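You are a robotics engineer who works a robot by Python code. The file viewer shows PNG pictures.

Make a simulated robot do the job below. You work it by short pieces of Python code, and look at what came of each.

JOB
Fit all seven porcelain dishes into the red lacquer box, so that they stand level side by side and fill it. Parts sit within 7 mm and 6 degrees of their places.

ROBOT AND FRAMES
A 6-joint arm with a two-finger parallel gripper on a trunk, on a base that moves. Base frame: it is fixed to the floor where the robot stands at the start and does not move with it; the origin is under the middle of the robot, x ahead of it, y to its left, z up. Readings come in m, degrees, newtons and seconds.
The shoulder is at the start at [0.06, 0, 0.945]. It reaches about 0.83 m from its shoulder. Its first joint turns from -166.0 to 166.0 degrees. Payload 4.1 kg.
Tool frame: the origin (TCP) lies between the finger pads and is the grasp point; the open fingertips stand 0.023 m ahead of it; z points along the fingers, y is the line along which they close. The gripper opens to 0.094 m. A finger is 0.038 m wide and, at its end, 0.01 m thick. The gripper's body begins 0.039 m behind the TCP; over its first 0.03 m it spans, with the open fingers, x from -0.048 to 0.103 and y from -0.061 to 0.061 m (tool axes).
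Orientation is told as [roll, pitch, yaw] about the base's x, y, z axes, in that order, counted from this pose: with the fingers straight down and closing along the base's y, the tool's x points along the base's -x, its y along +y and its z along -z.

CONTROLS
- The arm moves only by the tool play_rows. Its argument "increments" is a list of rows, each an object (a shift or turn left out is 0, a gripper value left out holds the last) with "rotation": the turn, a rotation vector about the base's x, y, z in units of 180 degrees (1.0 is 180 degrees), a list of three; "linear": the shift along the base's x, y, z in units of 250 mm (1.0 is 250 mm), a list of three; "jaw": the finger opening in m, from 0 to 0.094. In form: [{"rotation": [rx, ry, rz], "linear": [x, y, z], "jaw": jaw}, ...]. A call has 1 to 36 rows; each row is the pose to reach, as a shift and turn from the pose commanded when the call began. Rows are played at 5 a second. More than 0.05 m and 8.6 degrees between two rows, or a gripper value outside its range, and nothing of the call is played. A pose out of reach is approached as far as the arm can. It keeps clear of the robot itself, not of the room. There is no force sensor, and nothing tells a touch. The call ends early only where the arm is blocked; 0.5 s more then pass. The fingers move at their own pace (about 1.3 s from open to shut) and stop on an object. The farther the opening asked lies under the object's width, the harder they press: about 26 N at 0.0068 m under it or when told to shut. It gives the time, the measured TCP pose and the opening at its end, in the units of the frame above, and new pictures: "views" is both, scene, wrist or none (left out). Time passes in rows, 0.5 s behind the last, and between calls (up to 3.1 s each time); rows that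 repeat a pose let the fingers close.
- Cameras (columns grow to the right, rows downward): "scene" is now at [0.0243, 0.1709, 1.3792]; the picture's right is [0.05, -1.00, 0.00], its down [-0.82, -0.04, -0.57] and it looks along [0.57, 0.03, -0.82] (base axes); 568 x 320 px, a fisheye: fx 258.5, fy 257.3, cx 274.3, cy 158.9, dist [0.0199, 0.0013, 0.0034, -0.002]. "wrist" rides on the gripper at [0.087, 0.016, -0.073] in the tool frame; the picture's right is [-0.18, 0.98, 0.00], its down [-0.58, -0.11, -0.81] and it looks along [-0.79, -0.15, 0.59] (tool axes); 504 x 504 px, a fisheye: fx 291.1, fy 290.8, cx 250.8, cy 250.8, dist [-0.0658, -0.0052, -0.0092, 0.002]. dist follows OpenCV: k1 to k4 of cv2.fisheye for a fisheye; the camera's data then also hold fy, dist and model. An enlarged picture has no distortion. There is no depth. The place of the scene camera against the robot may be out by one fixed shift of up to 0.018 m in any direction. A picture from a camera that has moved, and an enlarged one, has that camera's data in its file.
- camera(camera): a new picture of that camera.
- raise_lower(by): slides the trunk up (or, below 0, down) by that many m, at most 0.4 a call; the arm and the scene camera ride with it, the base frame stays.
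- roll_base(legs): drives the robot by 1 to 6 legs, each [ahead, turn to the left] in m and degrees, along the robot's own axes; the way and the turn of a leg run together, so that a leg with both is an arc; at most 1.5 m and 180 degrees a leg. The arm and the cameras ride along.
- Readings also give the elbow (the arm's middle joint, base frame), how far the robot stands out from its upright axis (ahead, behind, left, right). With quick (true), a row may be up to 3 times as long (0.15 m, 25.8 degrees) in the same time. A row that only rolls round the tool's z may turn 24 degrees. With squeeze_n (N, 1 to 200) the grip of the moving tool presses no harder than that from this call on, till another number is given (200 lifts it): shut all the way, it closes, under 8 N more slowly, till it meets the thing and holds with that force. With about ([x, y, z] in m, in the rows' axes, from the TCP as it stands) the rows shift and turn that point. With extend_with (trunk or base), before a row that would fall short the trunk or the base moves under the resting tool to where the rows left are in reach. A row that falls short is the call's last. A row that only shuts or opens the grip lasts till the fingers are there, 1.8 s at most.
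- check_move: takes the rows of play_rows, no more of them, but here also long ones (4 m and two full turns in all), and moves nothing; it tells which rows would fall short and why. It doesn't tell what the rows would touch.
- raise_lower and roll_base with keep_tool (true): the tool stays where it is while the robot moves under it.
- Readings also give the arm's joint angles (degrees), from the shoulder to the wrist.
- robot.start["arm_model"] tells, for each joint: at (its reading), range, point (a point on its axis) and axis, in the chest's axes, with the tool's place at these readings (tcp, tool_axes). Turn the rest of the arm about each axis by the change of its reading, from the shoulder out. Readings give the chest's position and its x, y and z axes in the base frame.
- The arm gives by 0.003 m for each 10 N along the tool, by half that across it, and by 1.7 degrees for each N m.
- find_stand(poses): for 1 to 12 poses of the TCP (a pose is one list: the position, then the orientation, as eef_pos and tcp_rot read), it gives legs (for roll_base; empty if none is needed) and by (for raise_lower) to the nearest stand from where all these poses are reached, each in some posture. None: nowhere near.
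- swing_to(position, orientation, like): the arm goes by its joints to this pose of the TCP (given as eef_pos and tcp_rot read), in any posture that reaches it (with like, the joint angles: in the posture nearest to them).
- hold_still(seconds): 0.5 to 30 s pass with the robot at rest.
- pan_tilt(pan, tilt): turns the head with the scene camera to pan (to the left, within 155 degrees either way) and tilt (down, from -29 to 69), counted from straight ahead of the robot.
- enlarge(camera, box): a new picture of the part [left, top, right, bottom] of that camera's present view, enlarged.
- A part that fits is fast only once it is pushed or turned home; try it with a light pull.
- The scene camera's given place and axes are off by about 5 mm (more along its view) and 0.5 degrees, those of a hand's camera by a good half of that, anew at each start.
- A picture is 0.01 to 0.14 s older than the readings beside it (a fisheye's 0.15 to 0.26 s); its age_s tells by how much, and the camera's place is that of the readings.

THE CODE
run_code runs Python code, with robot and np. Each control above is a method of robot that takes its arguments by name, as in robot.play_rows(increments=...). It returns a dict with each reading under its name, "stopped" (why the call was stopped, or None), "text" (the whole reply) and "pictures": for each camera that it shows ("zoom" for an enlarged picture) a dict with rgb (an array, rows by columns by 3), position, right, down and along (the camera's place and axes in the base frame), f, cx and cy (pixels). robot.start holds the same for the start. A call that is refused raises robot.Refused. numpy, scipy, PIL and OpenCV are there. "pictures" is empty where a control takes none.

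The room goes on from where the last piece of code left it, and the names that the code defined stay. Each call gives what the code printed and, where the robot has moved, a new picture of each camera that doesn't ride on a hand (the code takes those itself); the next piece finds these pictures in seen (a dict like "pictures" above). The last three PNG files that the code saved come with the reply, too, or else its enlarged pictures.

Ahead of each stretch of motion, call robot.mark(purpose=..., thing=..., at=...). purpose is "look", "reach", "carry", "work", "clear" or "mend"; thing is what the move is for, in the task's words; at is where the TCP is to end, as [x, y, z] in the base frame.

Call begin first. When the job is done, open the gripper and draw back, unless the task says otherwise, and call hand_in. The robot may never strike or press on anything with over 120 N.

Request:
begin()

```text
The code runs in /workdir/runs/start0.
time: 0.0
eef_pos: [0.4009, -0.223, 1.047]
tcp_rot: [0.1, 0.1, 0.1]
finger_gap: 0.0939
joint angles: [33.2, 6.2, 0.0, 94.7, 0.0, 79.1, -33.2]
elbow: [0.1156, -0.0383, 1.2508]
trunk travel left (down, up): [-0.375, 0.215]
robot x, y, heading: [-0.0004, -0.0004, -0.1]
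stands out: [0.452, 0.255, 0.281, 0.284]
chest position: [0.0002, 0.0006, 0.9449]
chest axes: [[1.0, 0.0, 0.0], [0.0, 1.0, 0.0], [0.0, 0.0, 1.0]]
head pan, tilt: [3.0, 55.0]
at 0 s; pictures: scene
```

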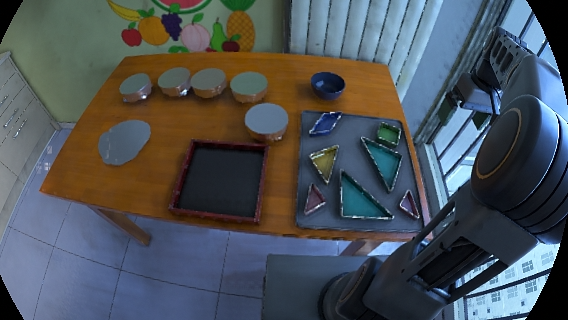

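```python
import json
print({k:(v if k not in('pictures',) else None) for k,v in robot.start.items()})
p=robot.start['pictures']['scene']
print({k:v for k,v in p.items() if k!='rgb'})
from PIL import Image
z1=robot.enlarge(camera='scene',box=[285,100,435,240])
z2=robot.enlarge(camera='scene',box=[155,125,285,235])
for z in (z1,z2):
    print({k:v for k,v in z['pictures']['zoom'].items() if k!='rgb'}, z['pictures']['zoom']['rgb'].shape)
Image.fromarray(z1['pictures']['zoom']['rgb']).save('z1.png')
Image.fromarray(z2['pictures']['zoom']['rgb']).save('z2.png')
w=robot.camera(camera='wrist')
Image.fromarray(w['pictures']['wrist']['rgb']).save('w.png')
print({k:v for k,v in w['pictures']['wrist'].items() if k!='rgb'})
```

```text
{'stopped': None, 'text': 'time: 0.0\neef_pos: [0.4009, -0.223, 1.047]\ntcp_rot: [0.1, 0.1, 0.1]\nfinger_gap: 0.0939\njoint angles: [33.2, 6.2, 0.0, 94.7, 0.0, 79.1, -33.2]\nelbow: [0.1156, -0.0383, 1.2508]\ntrunk travel left (down, up): [-0.375, 0.215]\nrobot x, y, heading: [-0.0004, -0.0004, -0.1]\nstands out: [0.452, 0.255, 0.281, 0.284]\nchest position: [0.0002, 0.0006, 0.9449]\nchest axes: [[1.0, 0.0, 0.0], [0.0, 1.0, 0.0], [0.0, 0.0, 1.0]]\nhead pan, tilt: [3.0, 55.0]', 'time': 0.0, 'eef_pos': [0.4009, -0.223, 1.047], 'tcp_rot': [0.1, 0.1, 0.1], 'finger_gap': 0.0939, 'joint angles': [33.2, 6.2, 0.0, 94.7, 0.0, 79.1, -33.2], 'elbow': [0.1156, -0.0383, 1.2508], 'trunk travel left (down, up)': [-0.375, 0.215], 'robot x, y, heading': [-0.0004, -0.0004, -0.1], 'stands out': [0.452, 0.255, 0.281, 0.284], 'chest position': [0.0002, 0.0006, 0.9449], 'chest axes': [[1.0, 0.0, 0.0], [0.0, 1.0, 0.0], [0.0, 0.0, 1.0]], 'head pan, tilt': [3.0, 55.0], 'pictures': None, 'arm_model': {'at': [33.24, 6.19, 0.0, 94.67, 0.0, 79.14, -33.24], 'range': [[-164.0, 164.0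], [-84.0, 118.0], [0.0, 0.0], [2.0, 147.0], [-164.0, 164.0], [-115.0, 115.0], [-172.0, 172.0]], 'point': [[0.06, 0.0, -0.1608], [0.06, 0.0, 0.0001], [0.0685, -0.0055, 0.0932], [0.1183, -0.0382, 0.3065], [0.2125, -0.1, 0.3218], [0.4007, -0.2232, 0.2786], [0.4007, -0.2233, 0.2086]], 'axis': [[0.0, 0.0, -1.0], [0.5481, 0.8364, 0.0], [0.0, 0.0, 0.0], [0.5481, 0.8364, 0.0], [0.8214, -0.5383, -0.1884], [0.5481, 0.8364, -0.0001], [0.0, -0.0001, -1.0]], 'slides': [False, False, False, False, False, False, False], 'tcp': [0.4007, -0.2233, 0.1016], 'tool_axes': [[-1.0, 0.0, 0.0], [0.0, 1.0, -0.0001], [0.0, -0.0001, -1.0]]}}
{'position': array([0.0243, 0.1709, 1.3792]), 'right': array([ 0.0529, -0.9986,  0.    ]), 'down': array([-0.8181, -0.0434, -0.5734]), 'along': array([ 0.5726,  0.0303, -0.8193]), 'f': 258.5, 'cx': 274.3, 'cy': 158.9, 'fy': 257.3, 'dist': array([ 0.0199,  0.0013,  0.0034, -0.002 ]), 'model': 'fisheye', 'age_s': 0.224}
{'position': array([0.0243, 0.1709, 1.3792]), 'right': array([ 0.0529, -0.9986,  0.    ]), 'down': array([-0.8181, -0.0434, -0.5734]), 'along': array([ 0.5726,  0.0303, -0.8193]), 'f': 817.3, 'cx': -33.9, 'cy': 240.0, 'age_s': 0.224} (568, 568, 3)
{'position': array([0.0243, 0.1709, 1.3792]), 'right': array([ 0.0529, -0.9986,  0.    ]), 'down': array([-0.8181, -0.0434, -0.5734]), 'along': array([ 0.5726,  0.0303, -0.8193]), 'f': 1027.4, 'cx': 523.9, 'cy': 188.8, 'age_s': 0.224} (568, 568, 3)
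{'position': array([ 0.3139, -0.207 ,  1.1197]), 'right': array([ 1.833e-01,  9.830e-01, -5.000e-04]), 'down': array([ 0.5812, -0.108 ,  0.8065]), 'along': array([ 0.7928, -0.1481, -0.5912]), 'f': 291.1, 'cx': 250.8, 'cy': 250.8, 'fy': 290.8, 'dist': array([-0.0658, -0.0052, -0.0092,  0.002 ]), 'model': 'fisheye', 'age_s': 0.196}
at 0 s; pictures: z1.png, z2.png, w.png
```

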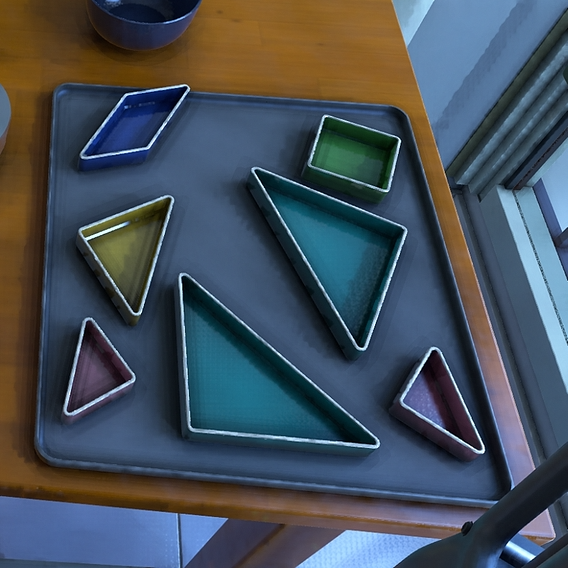

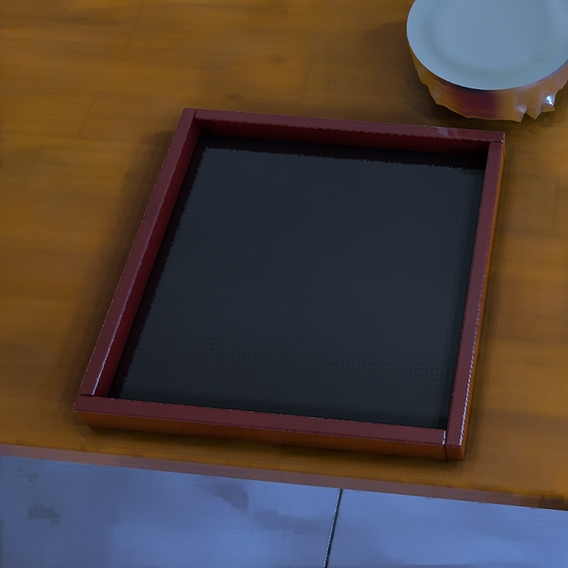

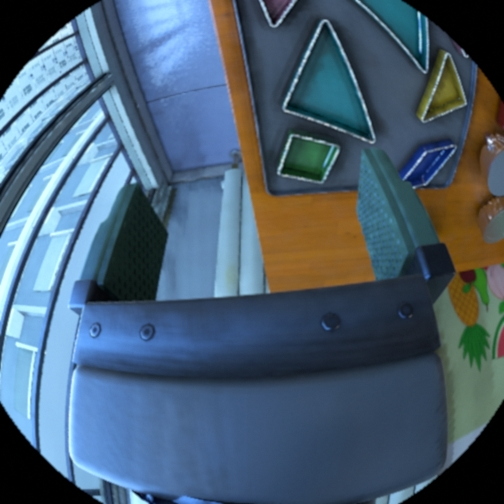

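```python
import cv2, pickle
def zoom(cam,box,name=None):
    z=robot.enlarge(camera=cam,box=box)['pictures']['zoom']
    if name: Image.fromarray(z['rgb']).save(name+'.png')
    return z
def ray(p,u,v):
    x=(u-p['cx'])/p['f']; y=(v-p['cy'])/p.get('fy',p['f'])
    if p.get('model')=='fisheye':
        td=np.hypot(x,y); k=p['dist']; t=td
        for _ in range(20):
            t-= (t*(1+k[0]*t**2+k[1]*t**4+k[2]*t**6+k[3]*t**8)-td)/(1+3*k[0]*t**2+5*k[1]*t**4+7*k[2]*t**6+9*k[3]*t**8)
        s=np.sin(t)/max(td,1e-9); c=np.array([x*s,y*s,np.cos(t)])
    else: c=np.array([x,y,1.])
    d=c[0]*np.array(p['right'])+c[1]*np.array(p['down'])+c[2]*np.array(p['along'])
    return d/np.linalg.norm(d)
def onz(p,u,v,z):
    d=ray(p,u,v); o=np.array(p['position']); return o+d*(z-o[2])/d[2]
def proj(p,P):
    P=np.atleast_2d(P)-np.array(p['position'])
    X=P@np.array(p['right']);Y=P@np.array(p['down']);Z=P@np.array(p['along'])
    if p.get('model')=='fisheye':
        r=np.hypot(X,Y); t=np.arctan2(r,Z); k=p['dist']
        td=t*(1+k[0]*t**2+k[1]*t**4+k[2]*t**6+k[3]*t**8); s=td/np.maximum(r,1e-9)
        x=X*s;y=Y*s
    else: x=X/Z;y=Y/Z
    return np.stack([p['cx']+p['f']*x,p['cy']+p.get('fy',p['f'])*y],-1)
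def tri(obs):
    A=np.zeros((3,3));b=np.zeros(3)
    for p,u,v in obs:
        d=ray(p,u,v);M=np.eye(3)-np.outer(d,d);A+=M;b+=M@np.array(p['position'])
    X=np.linalg.solve(A,b)
    return X,[np.linalg.norm(np.cross(ray(p,u,v),X-np.array(p['position']))) for p,u,v in obs]
ZS_tray=z1['pictures']['zoom']; ZS_box=z2['pictures']['zoom']
ZW=zoom('wrist',[260,0,480,200],'zw')
print({k:v for k,v in ZW.items() if k!='rgb'},ZW['rgb'].shape)
ZA=zoom('scene',[300,105,390,190],'za')
ZB=zoom('scene',[335,140,425,230],'zb')
for z in (ZA,ZB): print({k:v for k,v in z.items() if k!='rgb'})
```

```text
{'position': array([ 0.3139, -0.207 ,  1.1197]), 'right': array([ 1.833e-01,  9.830e-01, -5.000e-04]), 'down': array([ 0.5812, -0.108 ,  0.8065]), 'along': array([ 0.7928, -0.1481, -0.5912]), 'f': 238.6, 'cx': -7.9, 'cy': 511.4, 'age_s': 0.196} (504, 504, 3)
{'position': array([0.0243, 0.1709, 1.3792]), 'right': array([ 0.0529, -0.9986,  0.    ]), 'down': array([-0.8181, -0.0434, -0.5734]), 'along': array([ 0.5726,  0.0303, -0.8193]), 'f': 1474.8, 'cx': -147.5, 'cy': 355.7, 'age_s': 0.224}
{'position': array([0.0243, 0.1709, 1.3792]), 'right': array([ 0.0529, -0.9986,  0.    ]), 'down': array([-0.8181, -0.0434, -0.5734]), 'along': array([ 0.5726,  0.0303, -0.8193]), 'f': 1312.3, 'cx': -314.5, 'cy': 128.9, 'age_s': 0.224}
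at 0 s; pictures: zw.png, za.png, zb.png
```

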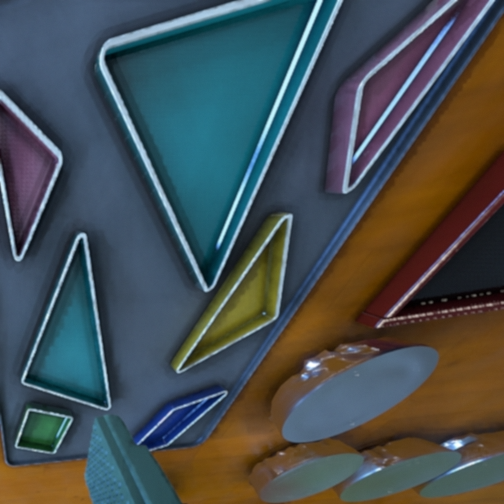

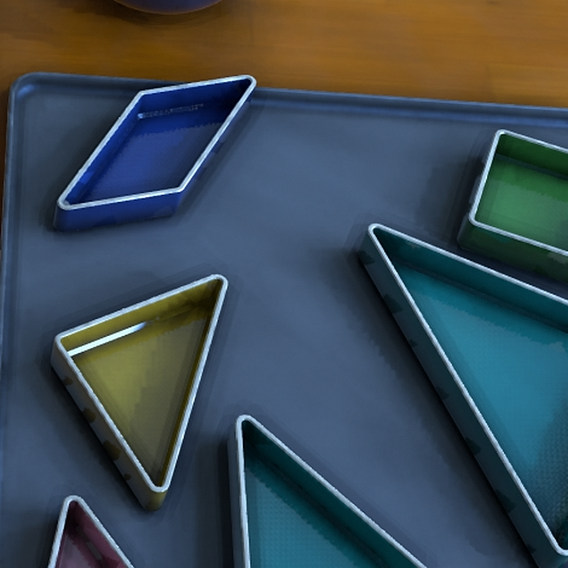

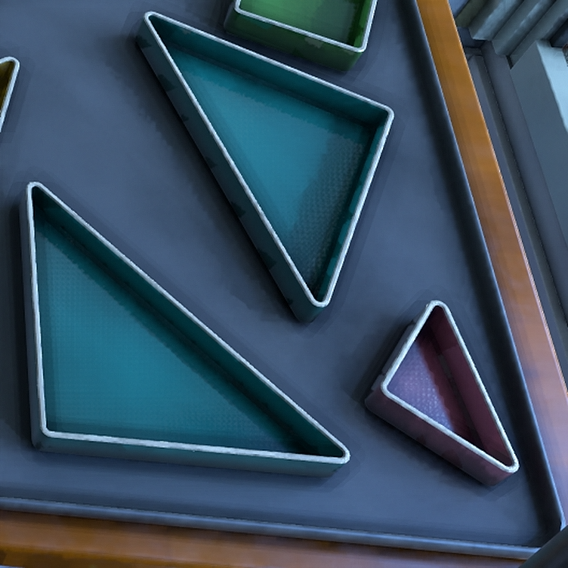

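```python
pairs={'T1a':((182,275),(207,289)),'T1b':((378,443),(102,47)),'T2a':((362,348),(82,235)),'T2r':((405,229),(24,383)),'T2b':((253,170),(108,407)),
'Ya':((171,198),(178,370)),'Yr':((80,232),(277,316)),'Yb':((136,315),(289,215)),'P1a':((89,320),(346,190)),'P1r':((133,379),(360,82)),'P2a':((435,349),(18,258)),'P2r':((400,400),(60,158))}
for k,(a,b) in pairs.items():
    X,e=tri([(ZS_tray,*a),(ZW,*b)]);print(k,X.round(4),np.round(e,4))
X,e=tri([(ZS_box,504,133),(ZW,378,325)]);print('box',X,e)
```

```text
T1a [0.4177 0.004  0.7799] [0.0015 0.0015]
T1b [ 0.2722 -0.128   0.7821] [0.0025 0.0025]
T2a [ 0.3525 -0.1325  0.7854] [0.0031 0.0031]
T2r [ 0.4718 -0.195   0.7913] [0.0036 0.0036]
T2b [ 0.5359 -0.0736  0.7844] [0.0007 0.0007]
Ya [0.4987 0.0067 0.7837] [0.0008 0.0008]
Yr [0.4566 0.0916 0.783 ] [0.0013 0.0013]
Yb [0.375  0.0474 0.7823] [0.0024 0.0024]
P1a [0.3692 0.0864 0.7797] [0.002 0.002]
P1r [0.3173 0.0529 0.7782] [0.0018 0.0018]
P2a [ 0.356  -0.192   0.7837] [0.0038 0.0038]
P2r [ 0.3088 -0.1534  0.7824] [0.0026 0.0026]
box [0.48763476 0.20998526 0.78598162] [np.float64(0.0002499944630915559), np.float64(0.0002499944630917198)]
at 0 s; pictures: none, as the robot has not moved
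```

```python
def topview(p,z,x0,x1,y0,y1,res=0.0005):
    # image: up=+x, left=+y
    xs=np.arange(x1,x0,-res); ys=np.arange(y1,y0,-res)
    XX,YY=np.meshgrid(xs,ys,indexing='ij')
    uv=proj(p,np.stack([XX.ravel(),YY.ravel(),np.full(XX.size,z)],-1)).reshape(*XX.shape,2).astype(np.float32)
    return cv2.remap(p['rgb'],uv[...,0],uv[...,1],cv2.INTER_CUBIC)
def grid(im,x0,x1,y0,y1,res,step=0.05):
    im=im.copy()
    for x in np.arange(np.ceil(x0/step)*step,x1,step):
        r=int(round((x1-x)/res)); cv2.line(im,(0,r),(10,r),(255,255,0),1); cv2.putText(im,'%.2f'%x,(12,r+4),0,0.4,(255,255,0))
    for y in np.arange(np.ceil(y0/step)*step,y1,step):
        c=int(round((y1-y)/res)); cv2.line(im,(c,0),(c,10),(255,255,0),1); cv2.putText(im,'%.2f'%y,(c-15,22),0,0.4,(255,255,0))
    return im
a=topview(ZS_tray,0.782,0.22,0.68,-0.27,0.16)
Image.fromarray(grid(a,0.22,0.68,-0.27,0.16,0.0005)).save('a.png')
a=topview(ZS_box,0.782,0.22,0.54,0.17,0.49)
Image.fromarray(grid(a,0.22,0.54,0.17,0.49,0.0005)).save('b.png')
```

```text
at 0 s; pictures: a.png, b.png
```

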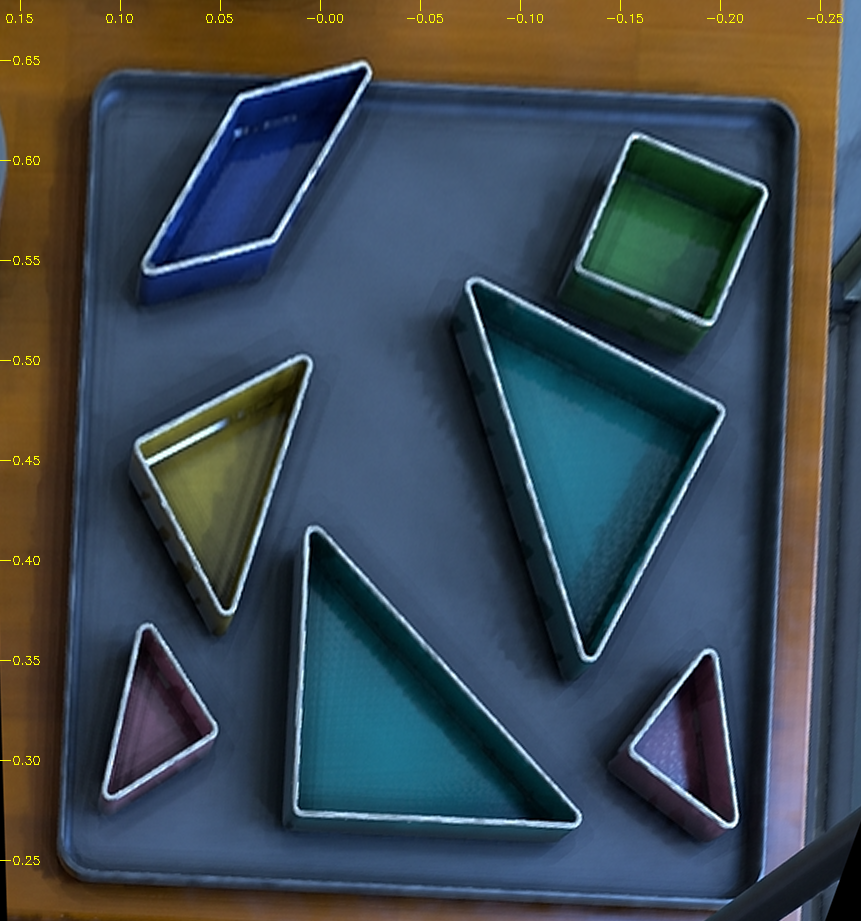

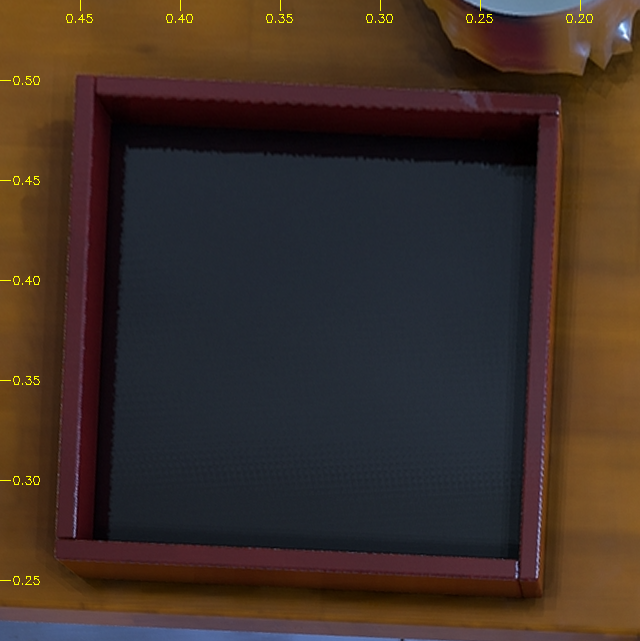

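```python
ZG=zoom('scene',[425,40,520,135],'g1')
ZG2=zoom('wrist',[330,130,480,300],'g2')
ZG3=zoom('wrist',[50,160,200,320],'g3')
```

```text
at 0 s; pictures: g1.png, g2.png, g3.png
```

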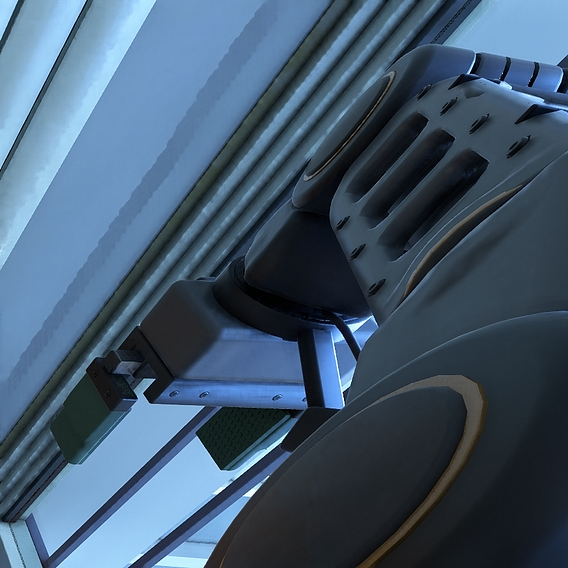

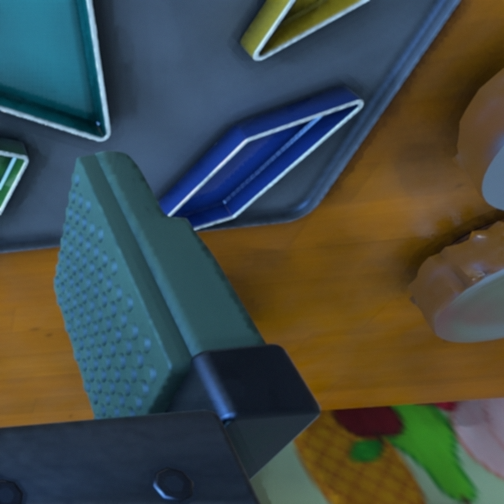

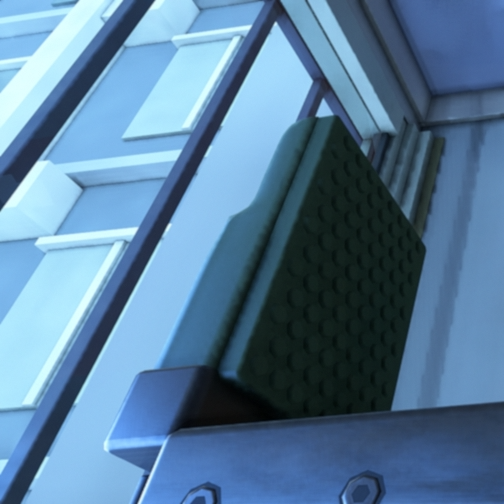

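```python
tcp=np.array([0.4009,-0.223,1.047])
def onx(p,u,v,x):
    d=ray(p,u,v); o=np.array(p['position']); return o+d*(x-o[0])/d[0]
for nm,z,pts in (('+y',ZG2,[(78,157),(97,153),(125,153),(165,212),(187,218),(265,345),(195,352),(175,372),(280,346),(318,410)]),('-y',ZG3,[(335,117),(317,118),(298,121),(255,200),(232,216),(160,367),(215,367),(232,380),(135,373)])):
    for u,v in pts:
        P=onx(z,u,v,tcp[0]-0.019)-tcp; print(nm,(u,v),'y %.4f ztool %.4f'%(P[1],-P[2]))
q1=zoom('scene',[300,175,345,220],'q1')
q2=zoom('scene',[225,185,275,235],'q2')
q3=zoom('scene',[365,110,415,160],'q3')
```

```text
+y (78, 157) y 0.0499 ztool 0.0236
+y (97, 153) y 0.0537 ztool 0.0239
+y (125, 153) y 0.0587 ztool 0.0225
+y (165, 212) y 0.0599 ztool 0.0035
+y (187, 218) y 0.0627 ztool 0.0012
+y (265, 345) y 0.0631 ztool -0.0271
+y (195, 352) y 0.0538 ztool -0.0271
+y (175, 372) y 0.0501 ztool -0.0302
+y (280, 346) y 0.0648 ztool -0.0275
+y (318, 410) y 0.0647 ztool -0.0381
-y (335, 117) y -0.0489 ztool 0.0228
-y (317, 118) y -0.0526 ztool 0.0234
-y (298, 121) y -0.0563 ztool 0.0234
-y (255, 200) y -0.0580 ztool 0.0041
-y (232, 216) y -0.0610 ztool 0.0011
-y (160, 367) y -0.0614 ztool -0.0268
-y (215, 367) y -0.0526 ztool -0.0277
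-y (232, 380) y -0.0491 ztool -0.0300
-y (135, 373) y -0.0650 ztool -0.0273
at 0 s; pictures: q1.png, q2.png, q3.png
```

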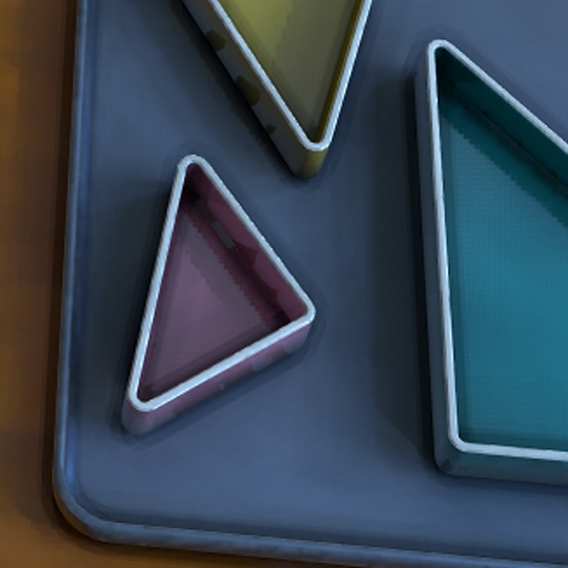

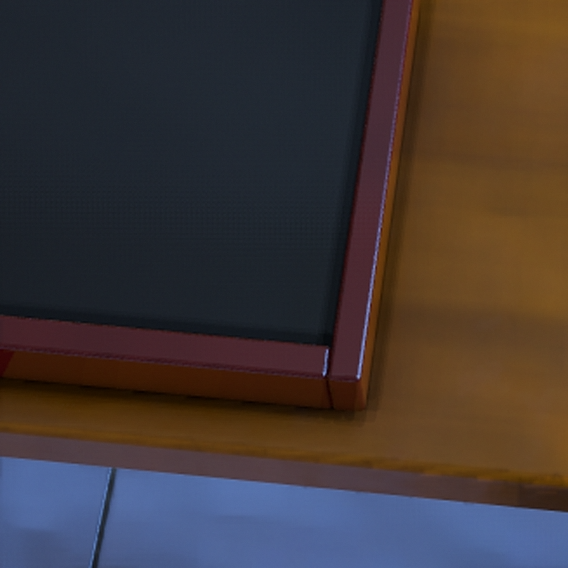

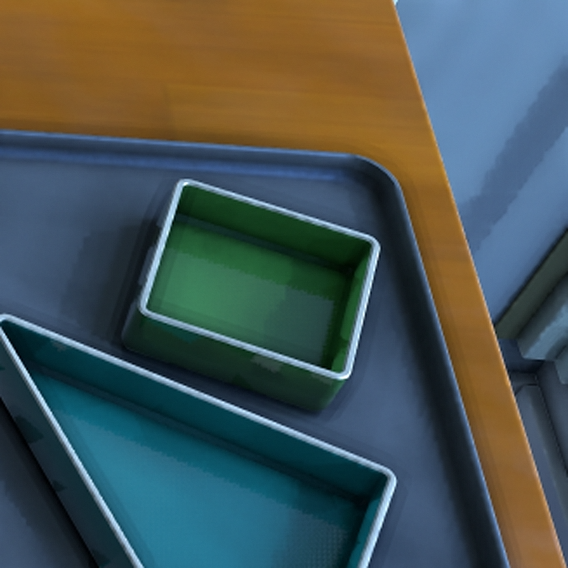

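```python
def vh(p,top,bot,z):
    P=onz(p,*top,z); d=ray(p,*bot); o=np.array(p['position'])
    t=((P-o)[:2]@d[:2])/(d[:2]@d[:2]); Q=o+t*d
    return P.round(4),(P-Q).round(4)
print(vh(q3,(141,313),(124,347),0.782))
print(vh(q3,(345,379),(320,413),0.782))
print(vh(q1,(140,411),(133,434),0.782))
print(vh(q1,(316,150),(307,177),0.782))
print(vh(q1,(458,448),(445,473),0.782))
print('box',vh(q2,(357,379),(359,411),0.782), vh(q2,(328,377),(332,409),0.782))
q4=zoom('scene',[180,130,225,175],'q4')
q5=zoom('scene',[235,130,280,175],'q5')
q6=zoom('scene',[160,180,205,225],'q6')
```

```text
(array([ 0.5443, -0.1282,  0.782 ]), array([0.0002, 0.0003, 0.0195]))
(array([ 0.5169, -0.1955,  0.782 ]), array([-0.0003, -0.0004,  0.0205]))
(array([0.2795, 0.1053, 0.782 ]), array([-0.0001, -0.0003,  0.0179]))
(array([0.3722, 0.0469, 0.782 ]), array([0.    , 0.0001, 0.0179]))
(array([0.2729, 0.0116, 0.782 ]), array([0.0002, 0.0004, 0.0192]))
box (array([0.2507, 0.2221, 0.782 ]), array([ 0.0002, -0.0007,  0.0259])) (array([0.2509, 0.2306, 0.782 ]), array([ 0.0001, -0.0004,  0.026 ]))
at 0 s; pictures: q4.png, q5.png, q6.png
```

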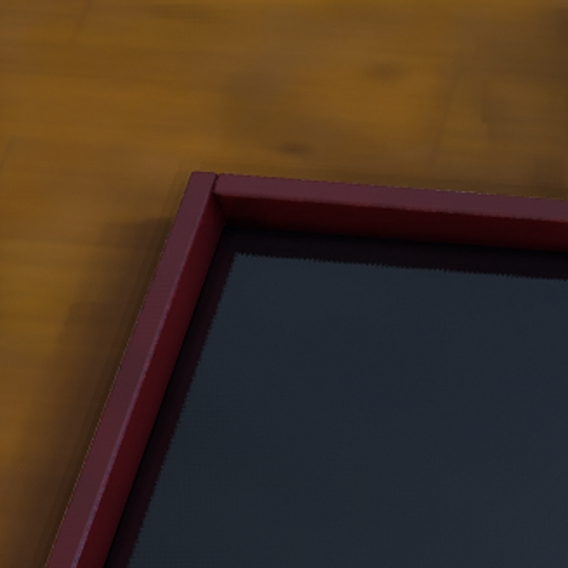

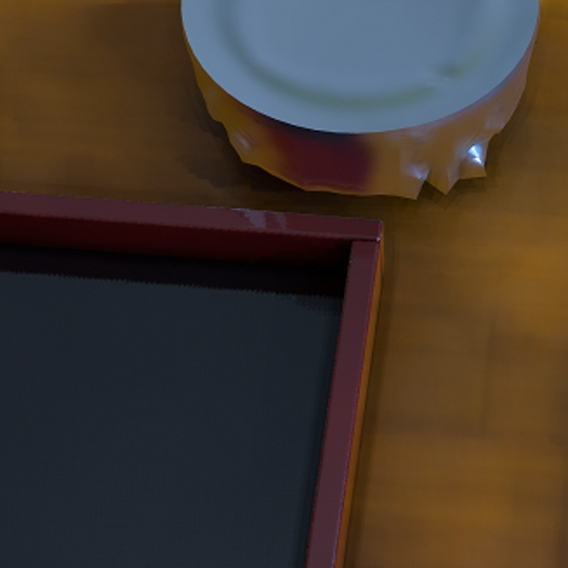

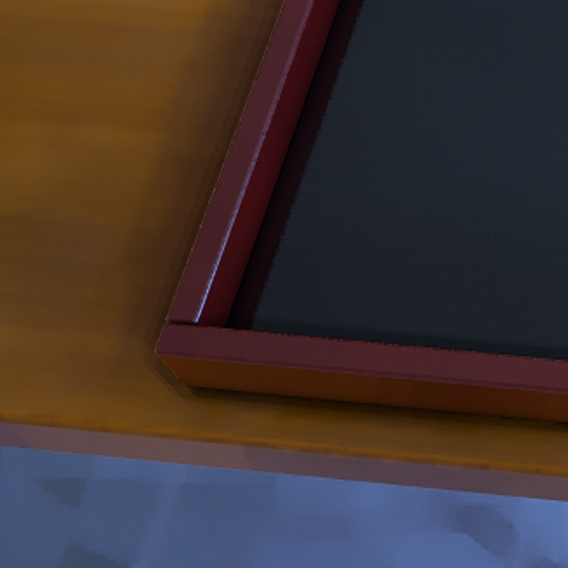

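```python
from scipy.ndimage import map_coordinates, gaussian_filter, gaussian_filter1d
from scipy.optimize import least_squares
from scipy.spatial.transform import Rotation as Rot
print('box inner depth',vh(q4,(215,194),(227,226),0.782), vh(q5,(352,240),(349,268),0.782))
def tv(c,r): return np.array([0.68-r*0.0005,0.16-c*0.0005])
init={'T1':[tv(298,815),tv(586,824),tv(310,520)],
'T2':[tv(723,408),tv(466,276),tv(587,668)],
'M':[tv(135,445),tv(226,622),tv(314,352)],
'S1':[tv(216,733),tv(145,619),tv(102,804)],
'S2':[tv(630,750),tv(739,832),tv(714,645)],
'Q':[tv(578,268),tv(710,325),tv(767,188),tv(635,133)],
'P':[tv(140,274),tv(273,240),tv(374,61),tv(240,96)]}
def white(p):
    if '_w' not in p: p['_w']=gaussian_filter(p['rgb'].astype(float).min(2),0.7)
    return p['_w']
def ridge(p,A,B,z,half=0.004,n=25,margin=0.012,minc=25):
    A=np.array(A);B=np.array(B);L=np.linalg.norm(B-A);t=(B-A)/L;nr=np.array([t[1],-t[0]])
    s=np.linspace(-half,half,81);W=white(p);out=[]
    for a in np.linspace(margin,L-margin,n):
        P=A+a*t+s[:,None]*nr;P=np.c_[P,np.full(len(s),z)]
        uv=proj(p,P)
        if uv.min()<1 or uv[:,0].max()>W.shape[1]-2 or uv[:,1].max()>W.shape[0]-2: continue
        v=map_coordinates(W,[uv[:,1],uv[:,0]],order=1);i=v.argmax()
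        lo=max(v[:i+1].min(),v[i:].min())
        if v[i]-lo<minc: continue
        th=(v[i]+lo)/2
        l=i;r=i
        while v[l]>th: l-=1
        while v[r]>th: r+=1
        lf=l+(th-v[l])/(v[l+1]-v[l]); rf=r-(th-v[r])/(v[r-1]-v[r])
        c=(lf+rf)/2; sc=np.interp(c,np.arange(81),s)
        out.append(np.r_[A+a*t+sc*nr,(rf-lf)*(s[1]-s[0])])
    return np.array(out).reshape(-1,3)
def fitline(P):
    for _ in range(3):
        m=P.mean(0);u,s,vt=np.linalg.svd(P-m);r=(P-m)@vt[1];k=np.abs(r)<max(2.5*r.std(),1e-4);P=P[k]
    return m,vt[0],r.std()
def inter(l1,l2):
    t=np.linalg.solve(np.c_[l1[1],-l2[1]],l2[0]-l1[0]);return l1[0]+t[0]*l1[1]
ZC=zoom('scene',[292,145,372,225]);ZD=zoom('scene',[350,112,430,192])
SP=[ZA,ZB,ZC,ZD,q1,q3]
polys={}
for k,V in init.items():
    V=np.array(V)
    for it in range(2):
        ls=[];ws=[]
        for i in range(len(V)):
            R=np.vstack([ridge(p,V[i],V[(i+1)%len(V)],0.782) for p in SP]);ls.append(fitline(R[:,:2]));ws.append(np.median(R[:,2]))
        V=np.array([inter(ls[i-1],ls[i]) for i in range(len(V))])
    polys[k]=V
    print(k,V.round(4).tolist(),'len',np.linalg.norm(np.roll(V,-1,0)-V,axis=1).round(4),'w',np.round(ws,4),'sd',np.round([l[2] for l in ls],5))
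```

```text
box inner depth (array([0.4926, 0.441 , 0.782 ]), array([ 0.0002, -0.0004,  0.0185])) (array([0.4826, 0.2206, 0.782 ]), array([ 0.0002, -0.0015,  0.0165]))
T1 [[0.2736, 0.0126], [0.267, -0.1354], [0.4217, 0.0059]] len [0.1481 0.2096 0.1483] w [0.0027 0.0021 0.0023] sd [6.e-05 7.e-05 8.e-05]
T2 [[0.4756, -0.2029], [0.5441, -0.0717], [0.344, -0.1341]] len [0.148  0.2096 0.1484] w [0.0026 0.0022 0.0022] sd [1.e-04 6.e-05 5.e-05]
M [[0.458, 0.0927], [0.3676, 0.0459], [0.5053, 0.0023]] len [0.1018 0.1444 0.102 ] w [0.0023 0.0025 0.003 ] sd [8.e-05 5.e-05 8.e-05]
S1 [[0.3141, 0.0505], [0.3734, 0.0882], [0.2767, 0.1095]] len [0.0702 0.099  0.0699] w [0.0023 0.0025 0.0027] sd [9.e-05 8.e-05 7.e-05]
S2 [[0.3048, -0.1544], [0.2621, -0.2097], [0.3607, -0.1969]] len [0.0699 0.0994 0.0702] w [0.0024 0.0019 0.0022] sd [1.4e-04 4.0e-05 5.0e-05]
Q [[0.5458, -0.1282], [0.5172, -0.1958], [0.5854, -0.2242], [0.6137, -0.1564]] len [0.0734 0.0739 0.0735 0.0736] w [0.0028 0.0024 0.0024 0.0025] sd [1.0e-04 4.0e-05 1.2e-04 7.0e-05]
P [[0.5418, 0.092], [0.5599, 0.0232], [0.6501, -0.029], [0.6316, 0.04]] len [0.0711 0.1043 0.0715 0.1038] w [0.003  0.0027 0.0032 0.0029] sd [5.e-05 4.e-05 8.e-05 4.e-05]
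at 0 s; pictures: 017_zoom.png, 018_zoom.png
```

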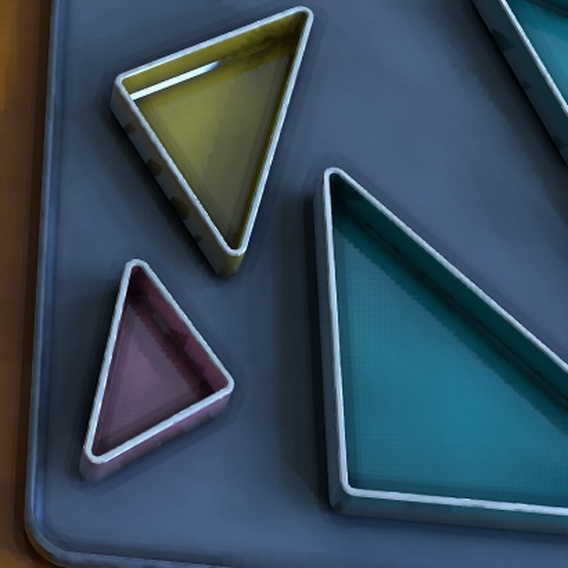

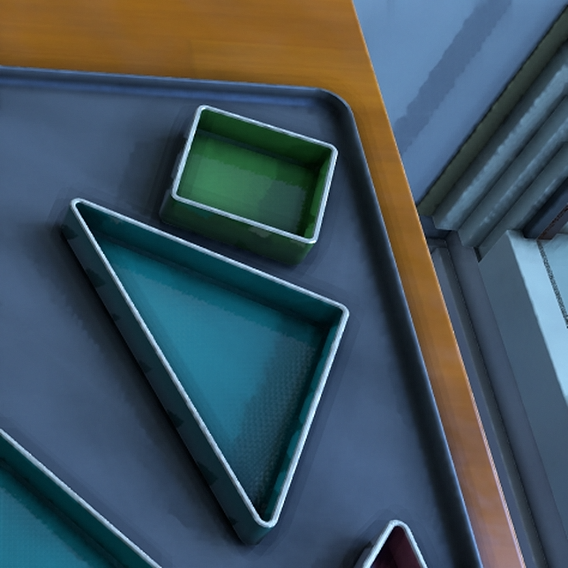

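```python
print(polys['P'])
W0=w['pictures']['wrist']
for k in polys: print(k,proj(W0,np.c_[polys[k],np.full(len(polys[k]),0.782)]).round(0).tolist())
w1=zoom('wrist',[405,40,489,124],'w1')
w2=zoom('wrist',[390,120,474,204],'w2')
w3=zoom('wrist',[266,115,350,199],'w3')
```

```text
[[ 0.54176695  0.09203724]
 [ 0.55985082  0.02324662]
 [ 0.65014727 -0.02895397]
 [ 0.63155977  0.04004022]]
T1 [[421.0, -9.0], [309.0, -35.0], [425.0, 74.0]]
T2 [[278.0, 108.0], [373.0, 144.0], [321.0, 13.0]]
M [[466.0, 103.0], [447.0, 48.0], [419.0, 123.0]]
S1 [[446.0, 20.0], [466.0, 58.0], [469.0, 16.0]]
S2 [[298.0, -13.0], [240.0, -35.0], [268.0, 27.0]]
Q [[337.0, 147.0], [287.0, 134.0], [273.0, 175.0], [319.0, 184.0]]
P [[458.0, 145.0], [425.0, 152.0], [390.0, 194.0], [425.0, 185.0]]
at 0 s; pictures: w1.png, w2.png, w3.png
```

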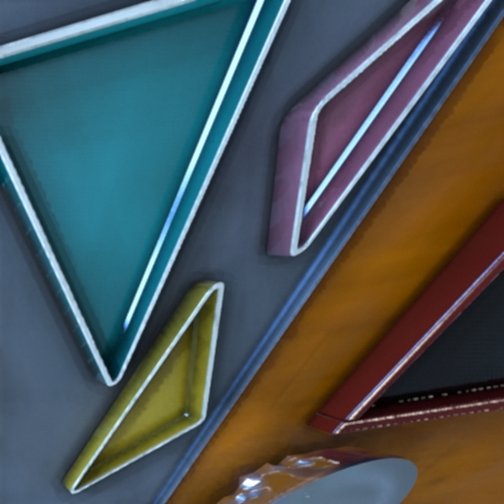

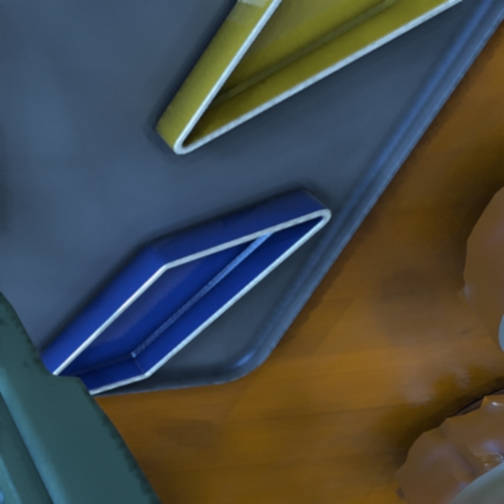

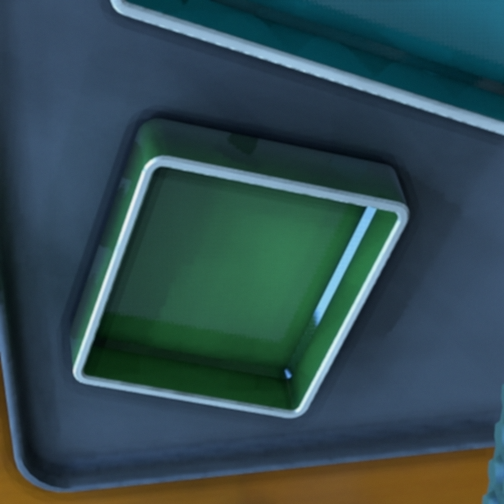

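```python
import matplotlib; matplotlib.use('Agg'); import matplotlib.pyplot as plt
def tb(c,r): return np.array([0.54-r*0.0005,0.49-c*0.0005])
BV=np.array([tb(75,538),tb(519,560),tb(539,114),tb(97,94)])
ZE=zoom('scene',[165,135,245,215]);ZF=zoom('scene',[200,140,285,225])
def strip(p,A,B,z,s,al):
    A=np.array(A);B=np.array(B);L=np.linalg.norm(B-A);t=(B-A)/L;nr=np.array([t[1],-t[0]])
    P=A+al[:,None,None]*t+s[None,:,None]*nr
    uv=proj(p,np.c_[P.reshape(-1,2),np.full(P.shape[0]*P.shape[1],z)])
    out=np.stack([map_coordinates(p['rgb'][...,c].astype(float),[uv[:,1],uv[:,0]],order=1,cval=np.nan) for c in range(3)],-1)
    return out.reshape(len(al),len(s),3)
fig,ax=plt.subplots(4,2,figsize=(12,10))
s=np.linspace(-0.012,0.018,151)
for i in range(4):
    for j,al in enumerate((np.linspace(0.01,0.04,30),np.linspace(0.18,0.21,30))):
        S_=np.concatenate([strip(p,BV[i],BV[(i+1)%4],0.782,s,al) for p in (q2,q4,q5,q6)])
        m=np.nanmean(S_,0)
        for c,col in enumerate('rgb'): ax[i,j].plot(s*1000,m[:,c],col)
        ax[i,j].grid();ax[i,j].set_title('edge %d part %d'%(i,j))
plt.tight_layout();plt.savefig('prof.png',dpi=80)
print(BV,np.linalg.norm(np.roll(BV,-1,0)-BV,axis=1))
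```

```text
Traceback (most recent call last):
  File "code10", line 1, in <module>
    import matplotlib; matplotlib.use('Agg'); import matplotlib.pyplot as plt
    ^^^^^^^^^^^^^^^^^
ModuleNotFoundError: No module named 'matplotlib'
at 0 s; pictures: none, as the robot has not moved
```

```python
def tb(c,r): return np.array([0.54-r*0.0005,0.49-c*0.0005])
BV=np.array([tb(75,538),tb(519,560),tb(539,114),tb(97,94)])
def strip(p,A,B,z,s,al):
    A=np.array(A);B=np.array(B);L=np.linalg.norm(B-A);t=(B-A)/L;nr=np.array([t[1],-t[0]])
    P=A+al[:,None,None]*t+s[None,:,None]*nr
    uv=proj(p,np.c_[P.reshape(-1,2),np.full(P.shape[0]*P.shape[1],z)])
    out=np.stack([map_coordinates(p['rgb'][...,c].astype(float),[uv[:,1],uv[:,0]],order=1,cval=np.nan) for c in range(3)],-1)
    return out.reshape(len(al),len(s),3)
def plotprof(s,m,title,H=200,Wd=450,vmax=120):
    im=np.full((H,Wd,3),255,np.uint8); X=lambda v:((v-s[0])/(s[-1]-s[0])*(Wd-1))
    for g in np.arange(np.ceil(s[0]*500)/500,s[-1],0.002):
        cv2.line(im,(int(X(g)),0),(int(X(g)),H),(210,210,210)); cv2.putText(im,'%d'%round(g*1000),(int(X(g))-6,H-3),0,0.35,(0,0,0))
    for c,col in enumerate([(255,0,0),(0,160,0),(0,0,255)]):
        cv2.polylines(im,[np.c_[X(s),H-1-np.nan_to_num(m[:,c])/vmax*H].astype(np.int32)],False,col)
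    cv2.putText(im,title,(5,14),0,0.45,(0,0,0)); return im
s=np.linspace(-0.012,0.018,151);rows=[]
for i in range(4):
    r=[]
    for j,al in enumerate((np.linspace(0.01,0.04,30),np.linspace(0.18,0.21,30))):
        S_=np.concatenate([strip(p,BV[i],BV[(i+1)%4],0.782,s,al) for p in (q2,q4,q5,q6)])
        r.append(plotprof(s,np.nanmean(S_,0),'edge %d part %d'%(i,j)))
    rows.append(np.hstack(r))
Image.fromarray(np.vstack(rows)).save('prof.png')
print(BV,np.linalg.norm(np.roll(BV,-1,0)-BV,axis=1))
```

```text
[[0.271  0.4525]
 [0.26   0.2305]
 [0.483  0.2205]
 [0.493  0.4415]] [0.22227236 0.2232241  0.22122613 0.22227236]
at 0 s; pictures: prof.png
```

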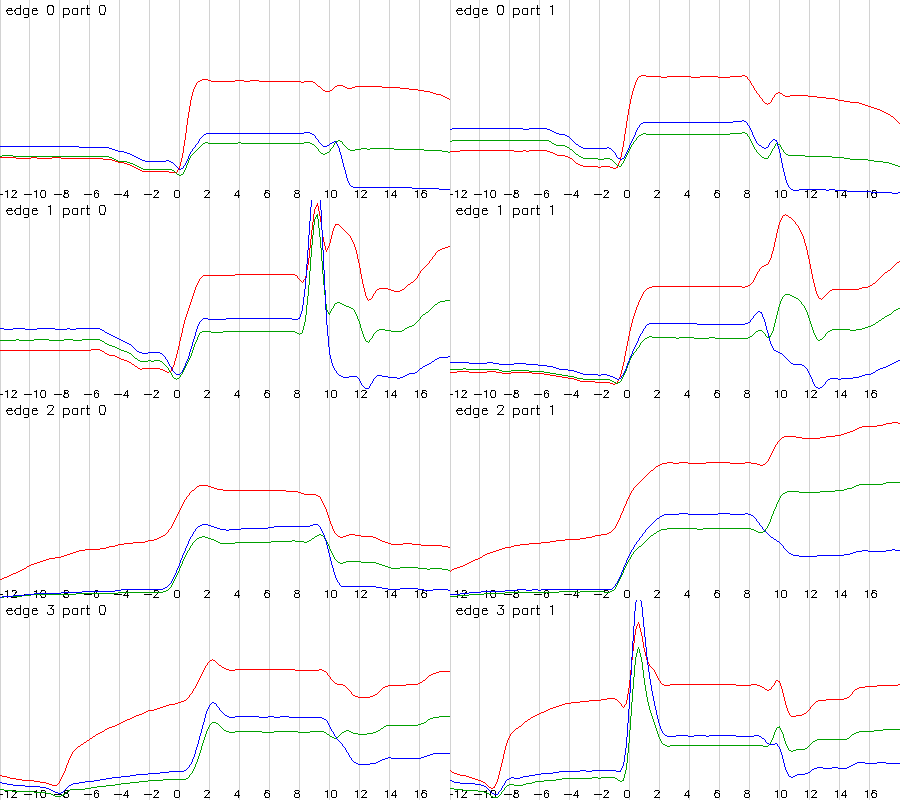

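```python
R0=np.diag([-1.,1,-1])
def Rt(yaw,roll=0,pitch=0): return Rot.from_euler('xyz',[roll,pitch,yaw],degrees=True).as_matrix()@R0
cmd={'p':np.array([0.4007,-0.2233,1.0467]),'R':Rt(0),'jaw':0.094}
last=None
def rows_of(poses):
    rows=[]
    for p,R,j in poses:
        rows.append({'linear':((p-cmd['p'])/0.25).tolist(),'rotation':(Rot.from_matrix(R@cmd['R'].T).as_rotvec()/np.pi).tolist(),'jaw':float(j)})
    return rows
def play(poses,**kw):
    global last
    r=robot.play_rows(increments=rows_of(poses),**kw); last=r
    cmd['p'],cmd['R'],cmd['jaw']=poses[-1][0].copy(),poses[-1][1].copy(),poses[-1][2]
    e=Rot.from_matrix(cmd['R']@R0).as_euler('xyz',degrees=True)
    print('rows',len(poses),'t',r['time'],'stopped',r['stopped'],'pos',r['eef_pos'],'err mm',((np.array(r['eef_pos'])-cmd['p'])*1000).round(1),'rot',r['tcp_rot'],'cmd',e.round(2),'gap',r['finger_gap'],'chest',r['chest position'],'j',r['joint angles'])
    return r
def path(way,R1,jaw=None,rad=0.04,vmax=0.04,wmax=7.5,turn=(0,1),jawat=(0,1),acc=0.012,vend=None):
    # way: waypoints behind the commanded pose; corners are rounded; the turn runs over the part 'turn' of the length
    P=[cmd['p']]+[np.array(w,float) for w in way]; D=[P[0]]
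    for i in range(1,len(P)-1):
        a=P[i-1]-P[i];b=P[i+1]-P[i];la=np.linalg.norm(a);lb=np.linalg.norm(b)
        r_=rad[i-1] if hasattr(rad,'__len__') else rad
        ra,rb=(r_ if hasattr(r_,'__len__') else (r_,r_))
        A=P[i]+a/la*min(ra,la*(1 if i==1 else .5));B=P[i]+b/lb*min(rb,lb*(1 if i==len(P)-2 else .5))
        D+=list(np.linspace(D[-1],A,60)[1:]);t=np.linspace(0,1,80)[1:,None];D+=list((1-t)**2*A+2*t*(1-t)*P[i]+t**2*B)
    D+=list(np.linspace(D[-1],P[-1],60)[1:]);D=np.array(D)
    s=np.r_[0,np.cumsum(np.linalg.norm(np.diff(D,axis=0),axis=1)+1e-9)];L=s[-1]
    u=np.linspace(0,L,600);D=np.stack([np.interp(u,s,D[:,k]) for k in range(3)],1)
    rv=Rot.from_matrix(R1@cmd['R'].T).as_rotvec();ang=np.degrees(np.linalg.norm(rv))
    sm=lambda x:(lambda y:y*y*(3-2*y))(np.clip(x,0,1))
    f=sm((u/L-turn[0])/(turn[1]-turn[0]));df=np.gradient(f,u)*ang
    v=np.minimum(vmax,wmax/np.maximum(df,1e-6));du=u[1]
    if vend: v=np.where(u>L-vend[0],np.minimum(v,vend[1]),v)
    v[0]=v[-1]=1e-4
    for i in range(1,600): v[i]=min(v[i],np.sqrt(v[i-1]**2+2*acc*du))
    for i in range(598,-1,-1): v[i]=min(v[i],np.sqrt(v[i+1]**2+2*acc*du))
    T=np.r_[0,np.cumsum(2*du/(v[1:]+v[:-1]))];n=int(np.ceil(T[-1]));out=[]
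    j1=cmd['jaw'] if jaw is None else jaw
    for t in np.linspace(0,T[-1],n+1)[1:]:
        uu=np.interp(t,T,u);p=np.array([np.interp(uu,u,D[:,k]) for k in range(3)])
        g=np.clip((uu/L-jawat[0])/(jawat[1]-jawat[0]),0,1)
        out.append((p,Rot.from_rotvec(rv*np.interp(uu,u,f)).as_matrix()@cmd['R'],cmd['jaw']+(j1-cmd['jaw'])*g))
    return out
def tiles(cam,pts,size=110):
    base=robot.camera(camera=cam)['pictures'][cam];H,Wd=base['rgb'].shape[:2]
    uv=proj(base,pts);uv=uv[(uv[:,0]>2)&(uv[:,0]<Wd-3)&(uv[:,1]>2)&(uv[:,1]<H-3)]
    if cam=='wrist': uv=uv[(np.hypot(uv[:,0]-251,uv[:,1]-251)<285)&(uv[:,1]<320)]
    out=[];m=size/2-8
    while len(uv):
        C=np.array([(x,y) for x in np.arange(size/2,Wd-size/2+.1,(Wd-size)/40) for y in np.arange(size/2,H-size/2+.1,(H-size)/40)])
        ins=(np.abs(uv[None]-C[:,None]).max(2)<m);i=ins.sum(1).argmax()
        if ins[i].sum()<2: break
        c=C[i];box=[int(c[0]-size/2),int(c[1]-size/2),int(c[0]+size/2),int(c[1]+size/2)]
        try: z=robot.enlarge(camera=cam,box=box)['pictures']['zoom'];z['box']=box;out.append(z)
        except robot.Refused as e: print('refused',box,e)
        uv=uv[~ins[i]]
    return base,out
def outline(V,z,step=0.01):
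    V=np.array(V);o=[]
    for a,b in zip(V,np.roll(V,-1,0)):
        o+=list(np.linspace(a,b,max(2,int(np.linalg.norm(b-a)/step))))
    o=np.array(o);return o if o.shape[1]==3 else np.c_[o,np.full(len(o),z)]
allpts=np.vstack([outline(V,0.782) for V in list(polys.values())+[BV]])
views=[]
def snap(cam,pts,name,size=110):
    b,t=tiles(cam,pts,size);v={'cam':cam,'base':b,'tiles':t,'name':name,'cmd':{k:np.copy(x) for k,x in cmd.items()},'read':last}
    views.append(v);print(name,cam,'tiles',len(t));return v
v=snap('scene',allpts,'s0',70);v=snap('wrist',allpts,'w0',90)
tgt=np.array([0.3226,0.0104,0.875])
ps=path([[0.3226,0.0104,0.93],tgt],Rt(-2.6),jaw=0.014,rad=[(0.12,0.05)],jawat=(0,0.7))
print(robot.check_move(increments=rows_of(ps))['text'])
robot.mark(purpose='reach',thing='first large teal dish',at=[0.3226,0.0104,0.792])
r=play(ps)
v=snap('wrist',allpts,'w1',90)
Image.fromarray(v['base']['rgb']).resize((1008,1008),Image.BICUBIC).save('w.png')
```

```text
s0 scene tiles 10
w0 wrist tiles 10
every row is in reach
rows 12 t 2.8 stopped None pos [0.3219, 0.0119, 0.8754] err mm [-0.7  1.5  0.4] rot [0.1, 0.0, -2.4] cmd [ 0.   0.  -2.6] gap 0.0141 chest [0.0002, 0.0007, 0.9449] j [-2.5, -7.9, 0.0, 141.6, 0.1, 46.2, 4.9]
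w1 wrist tiles 18
at 3 s; pictures: scene, w.png
```

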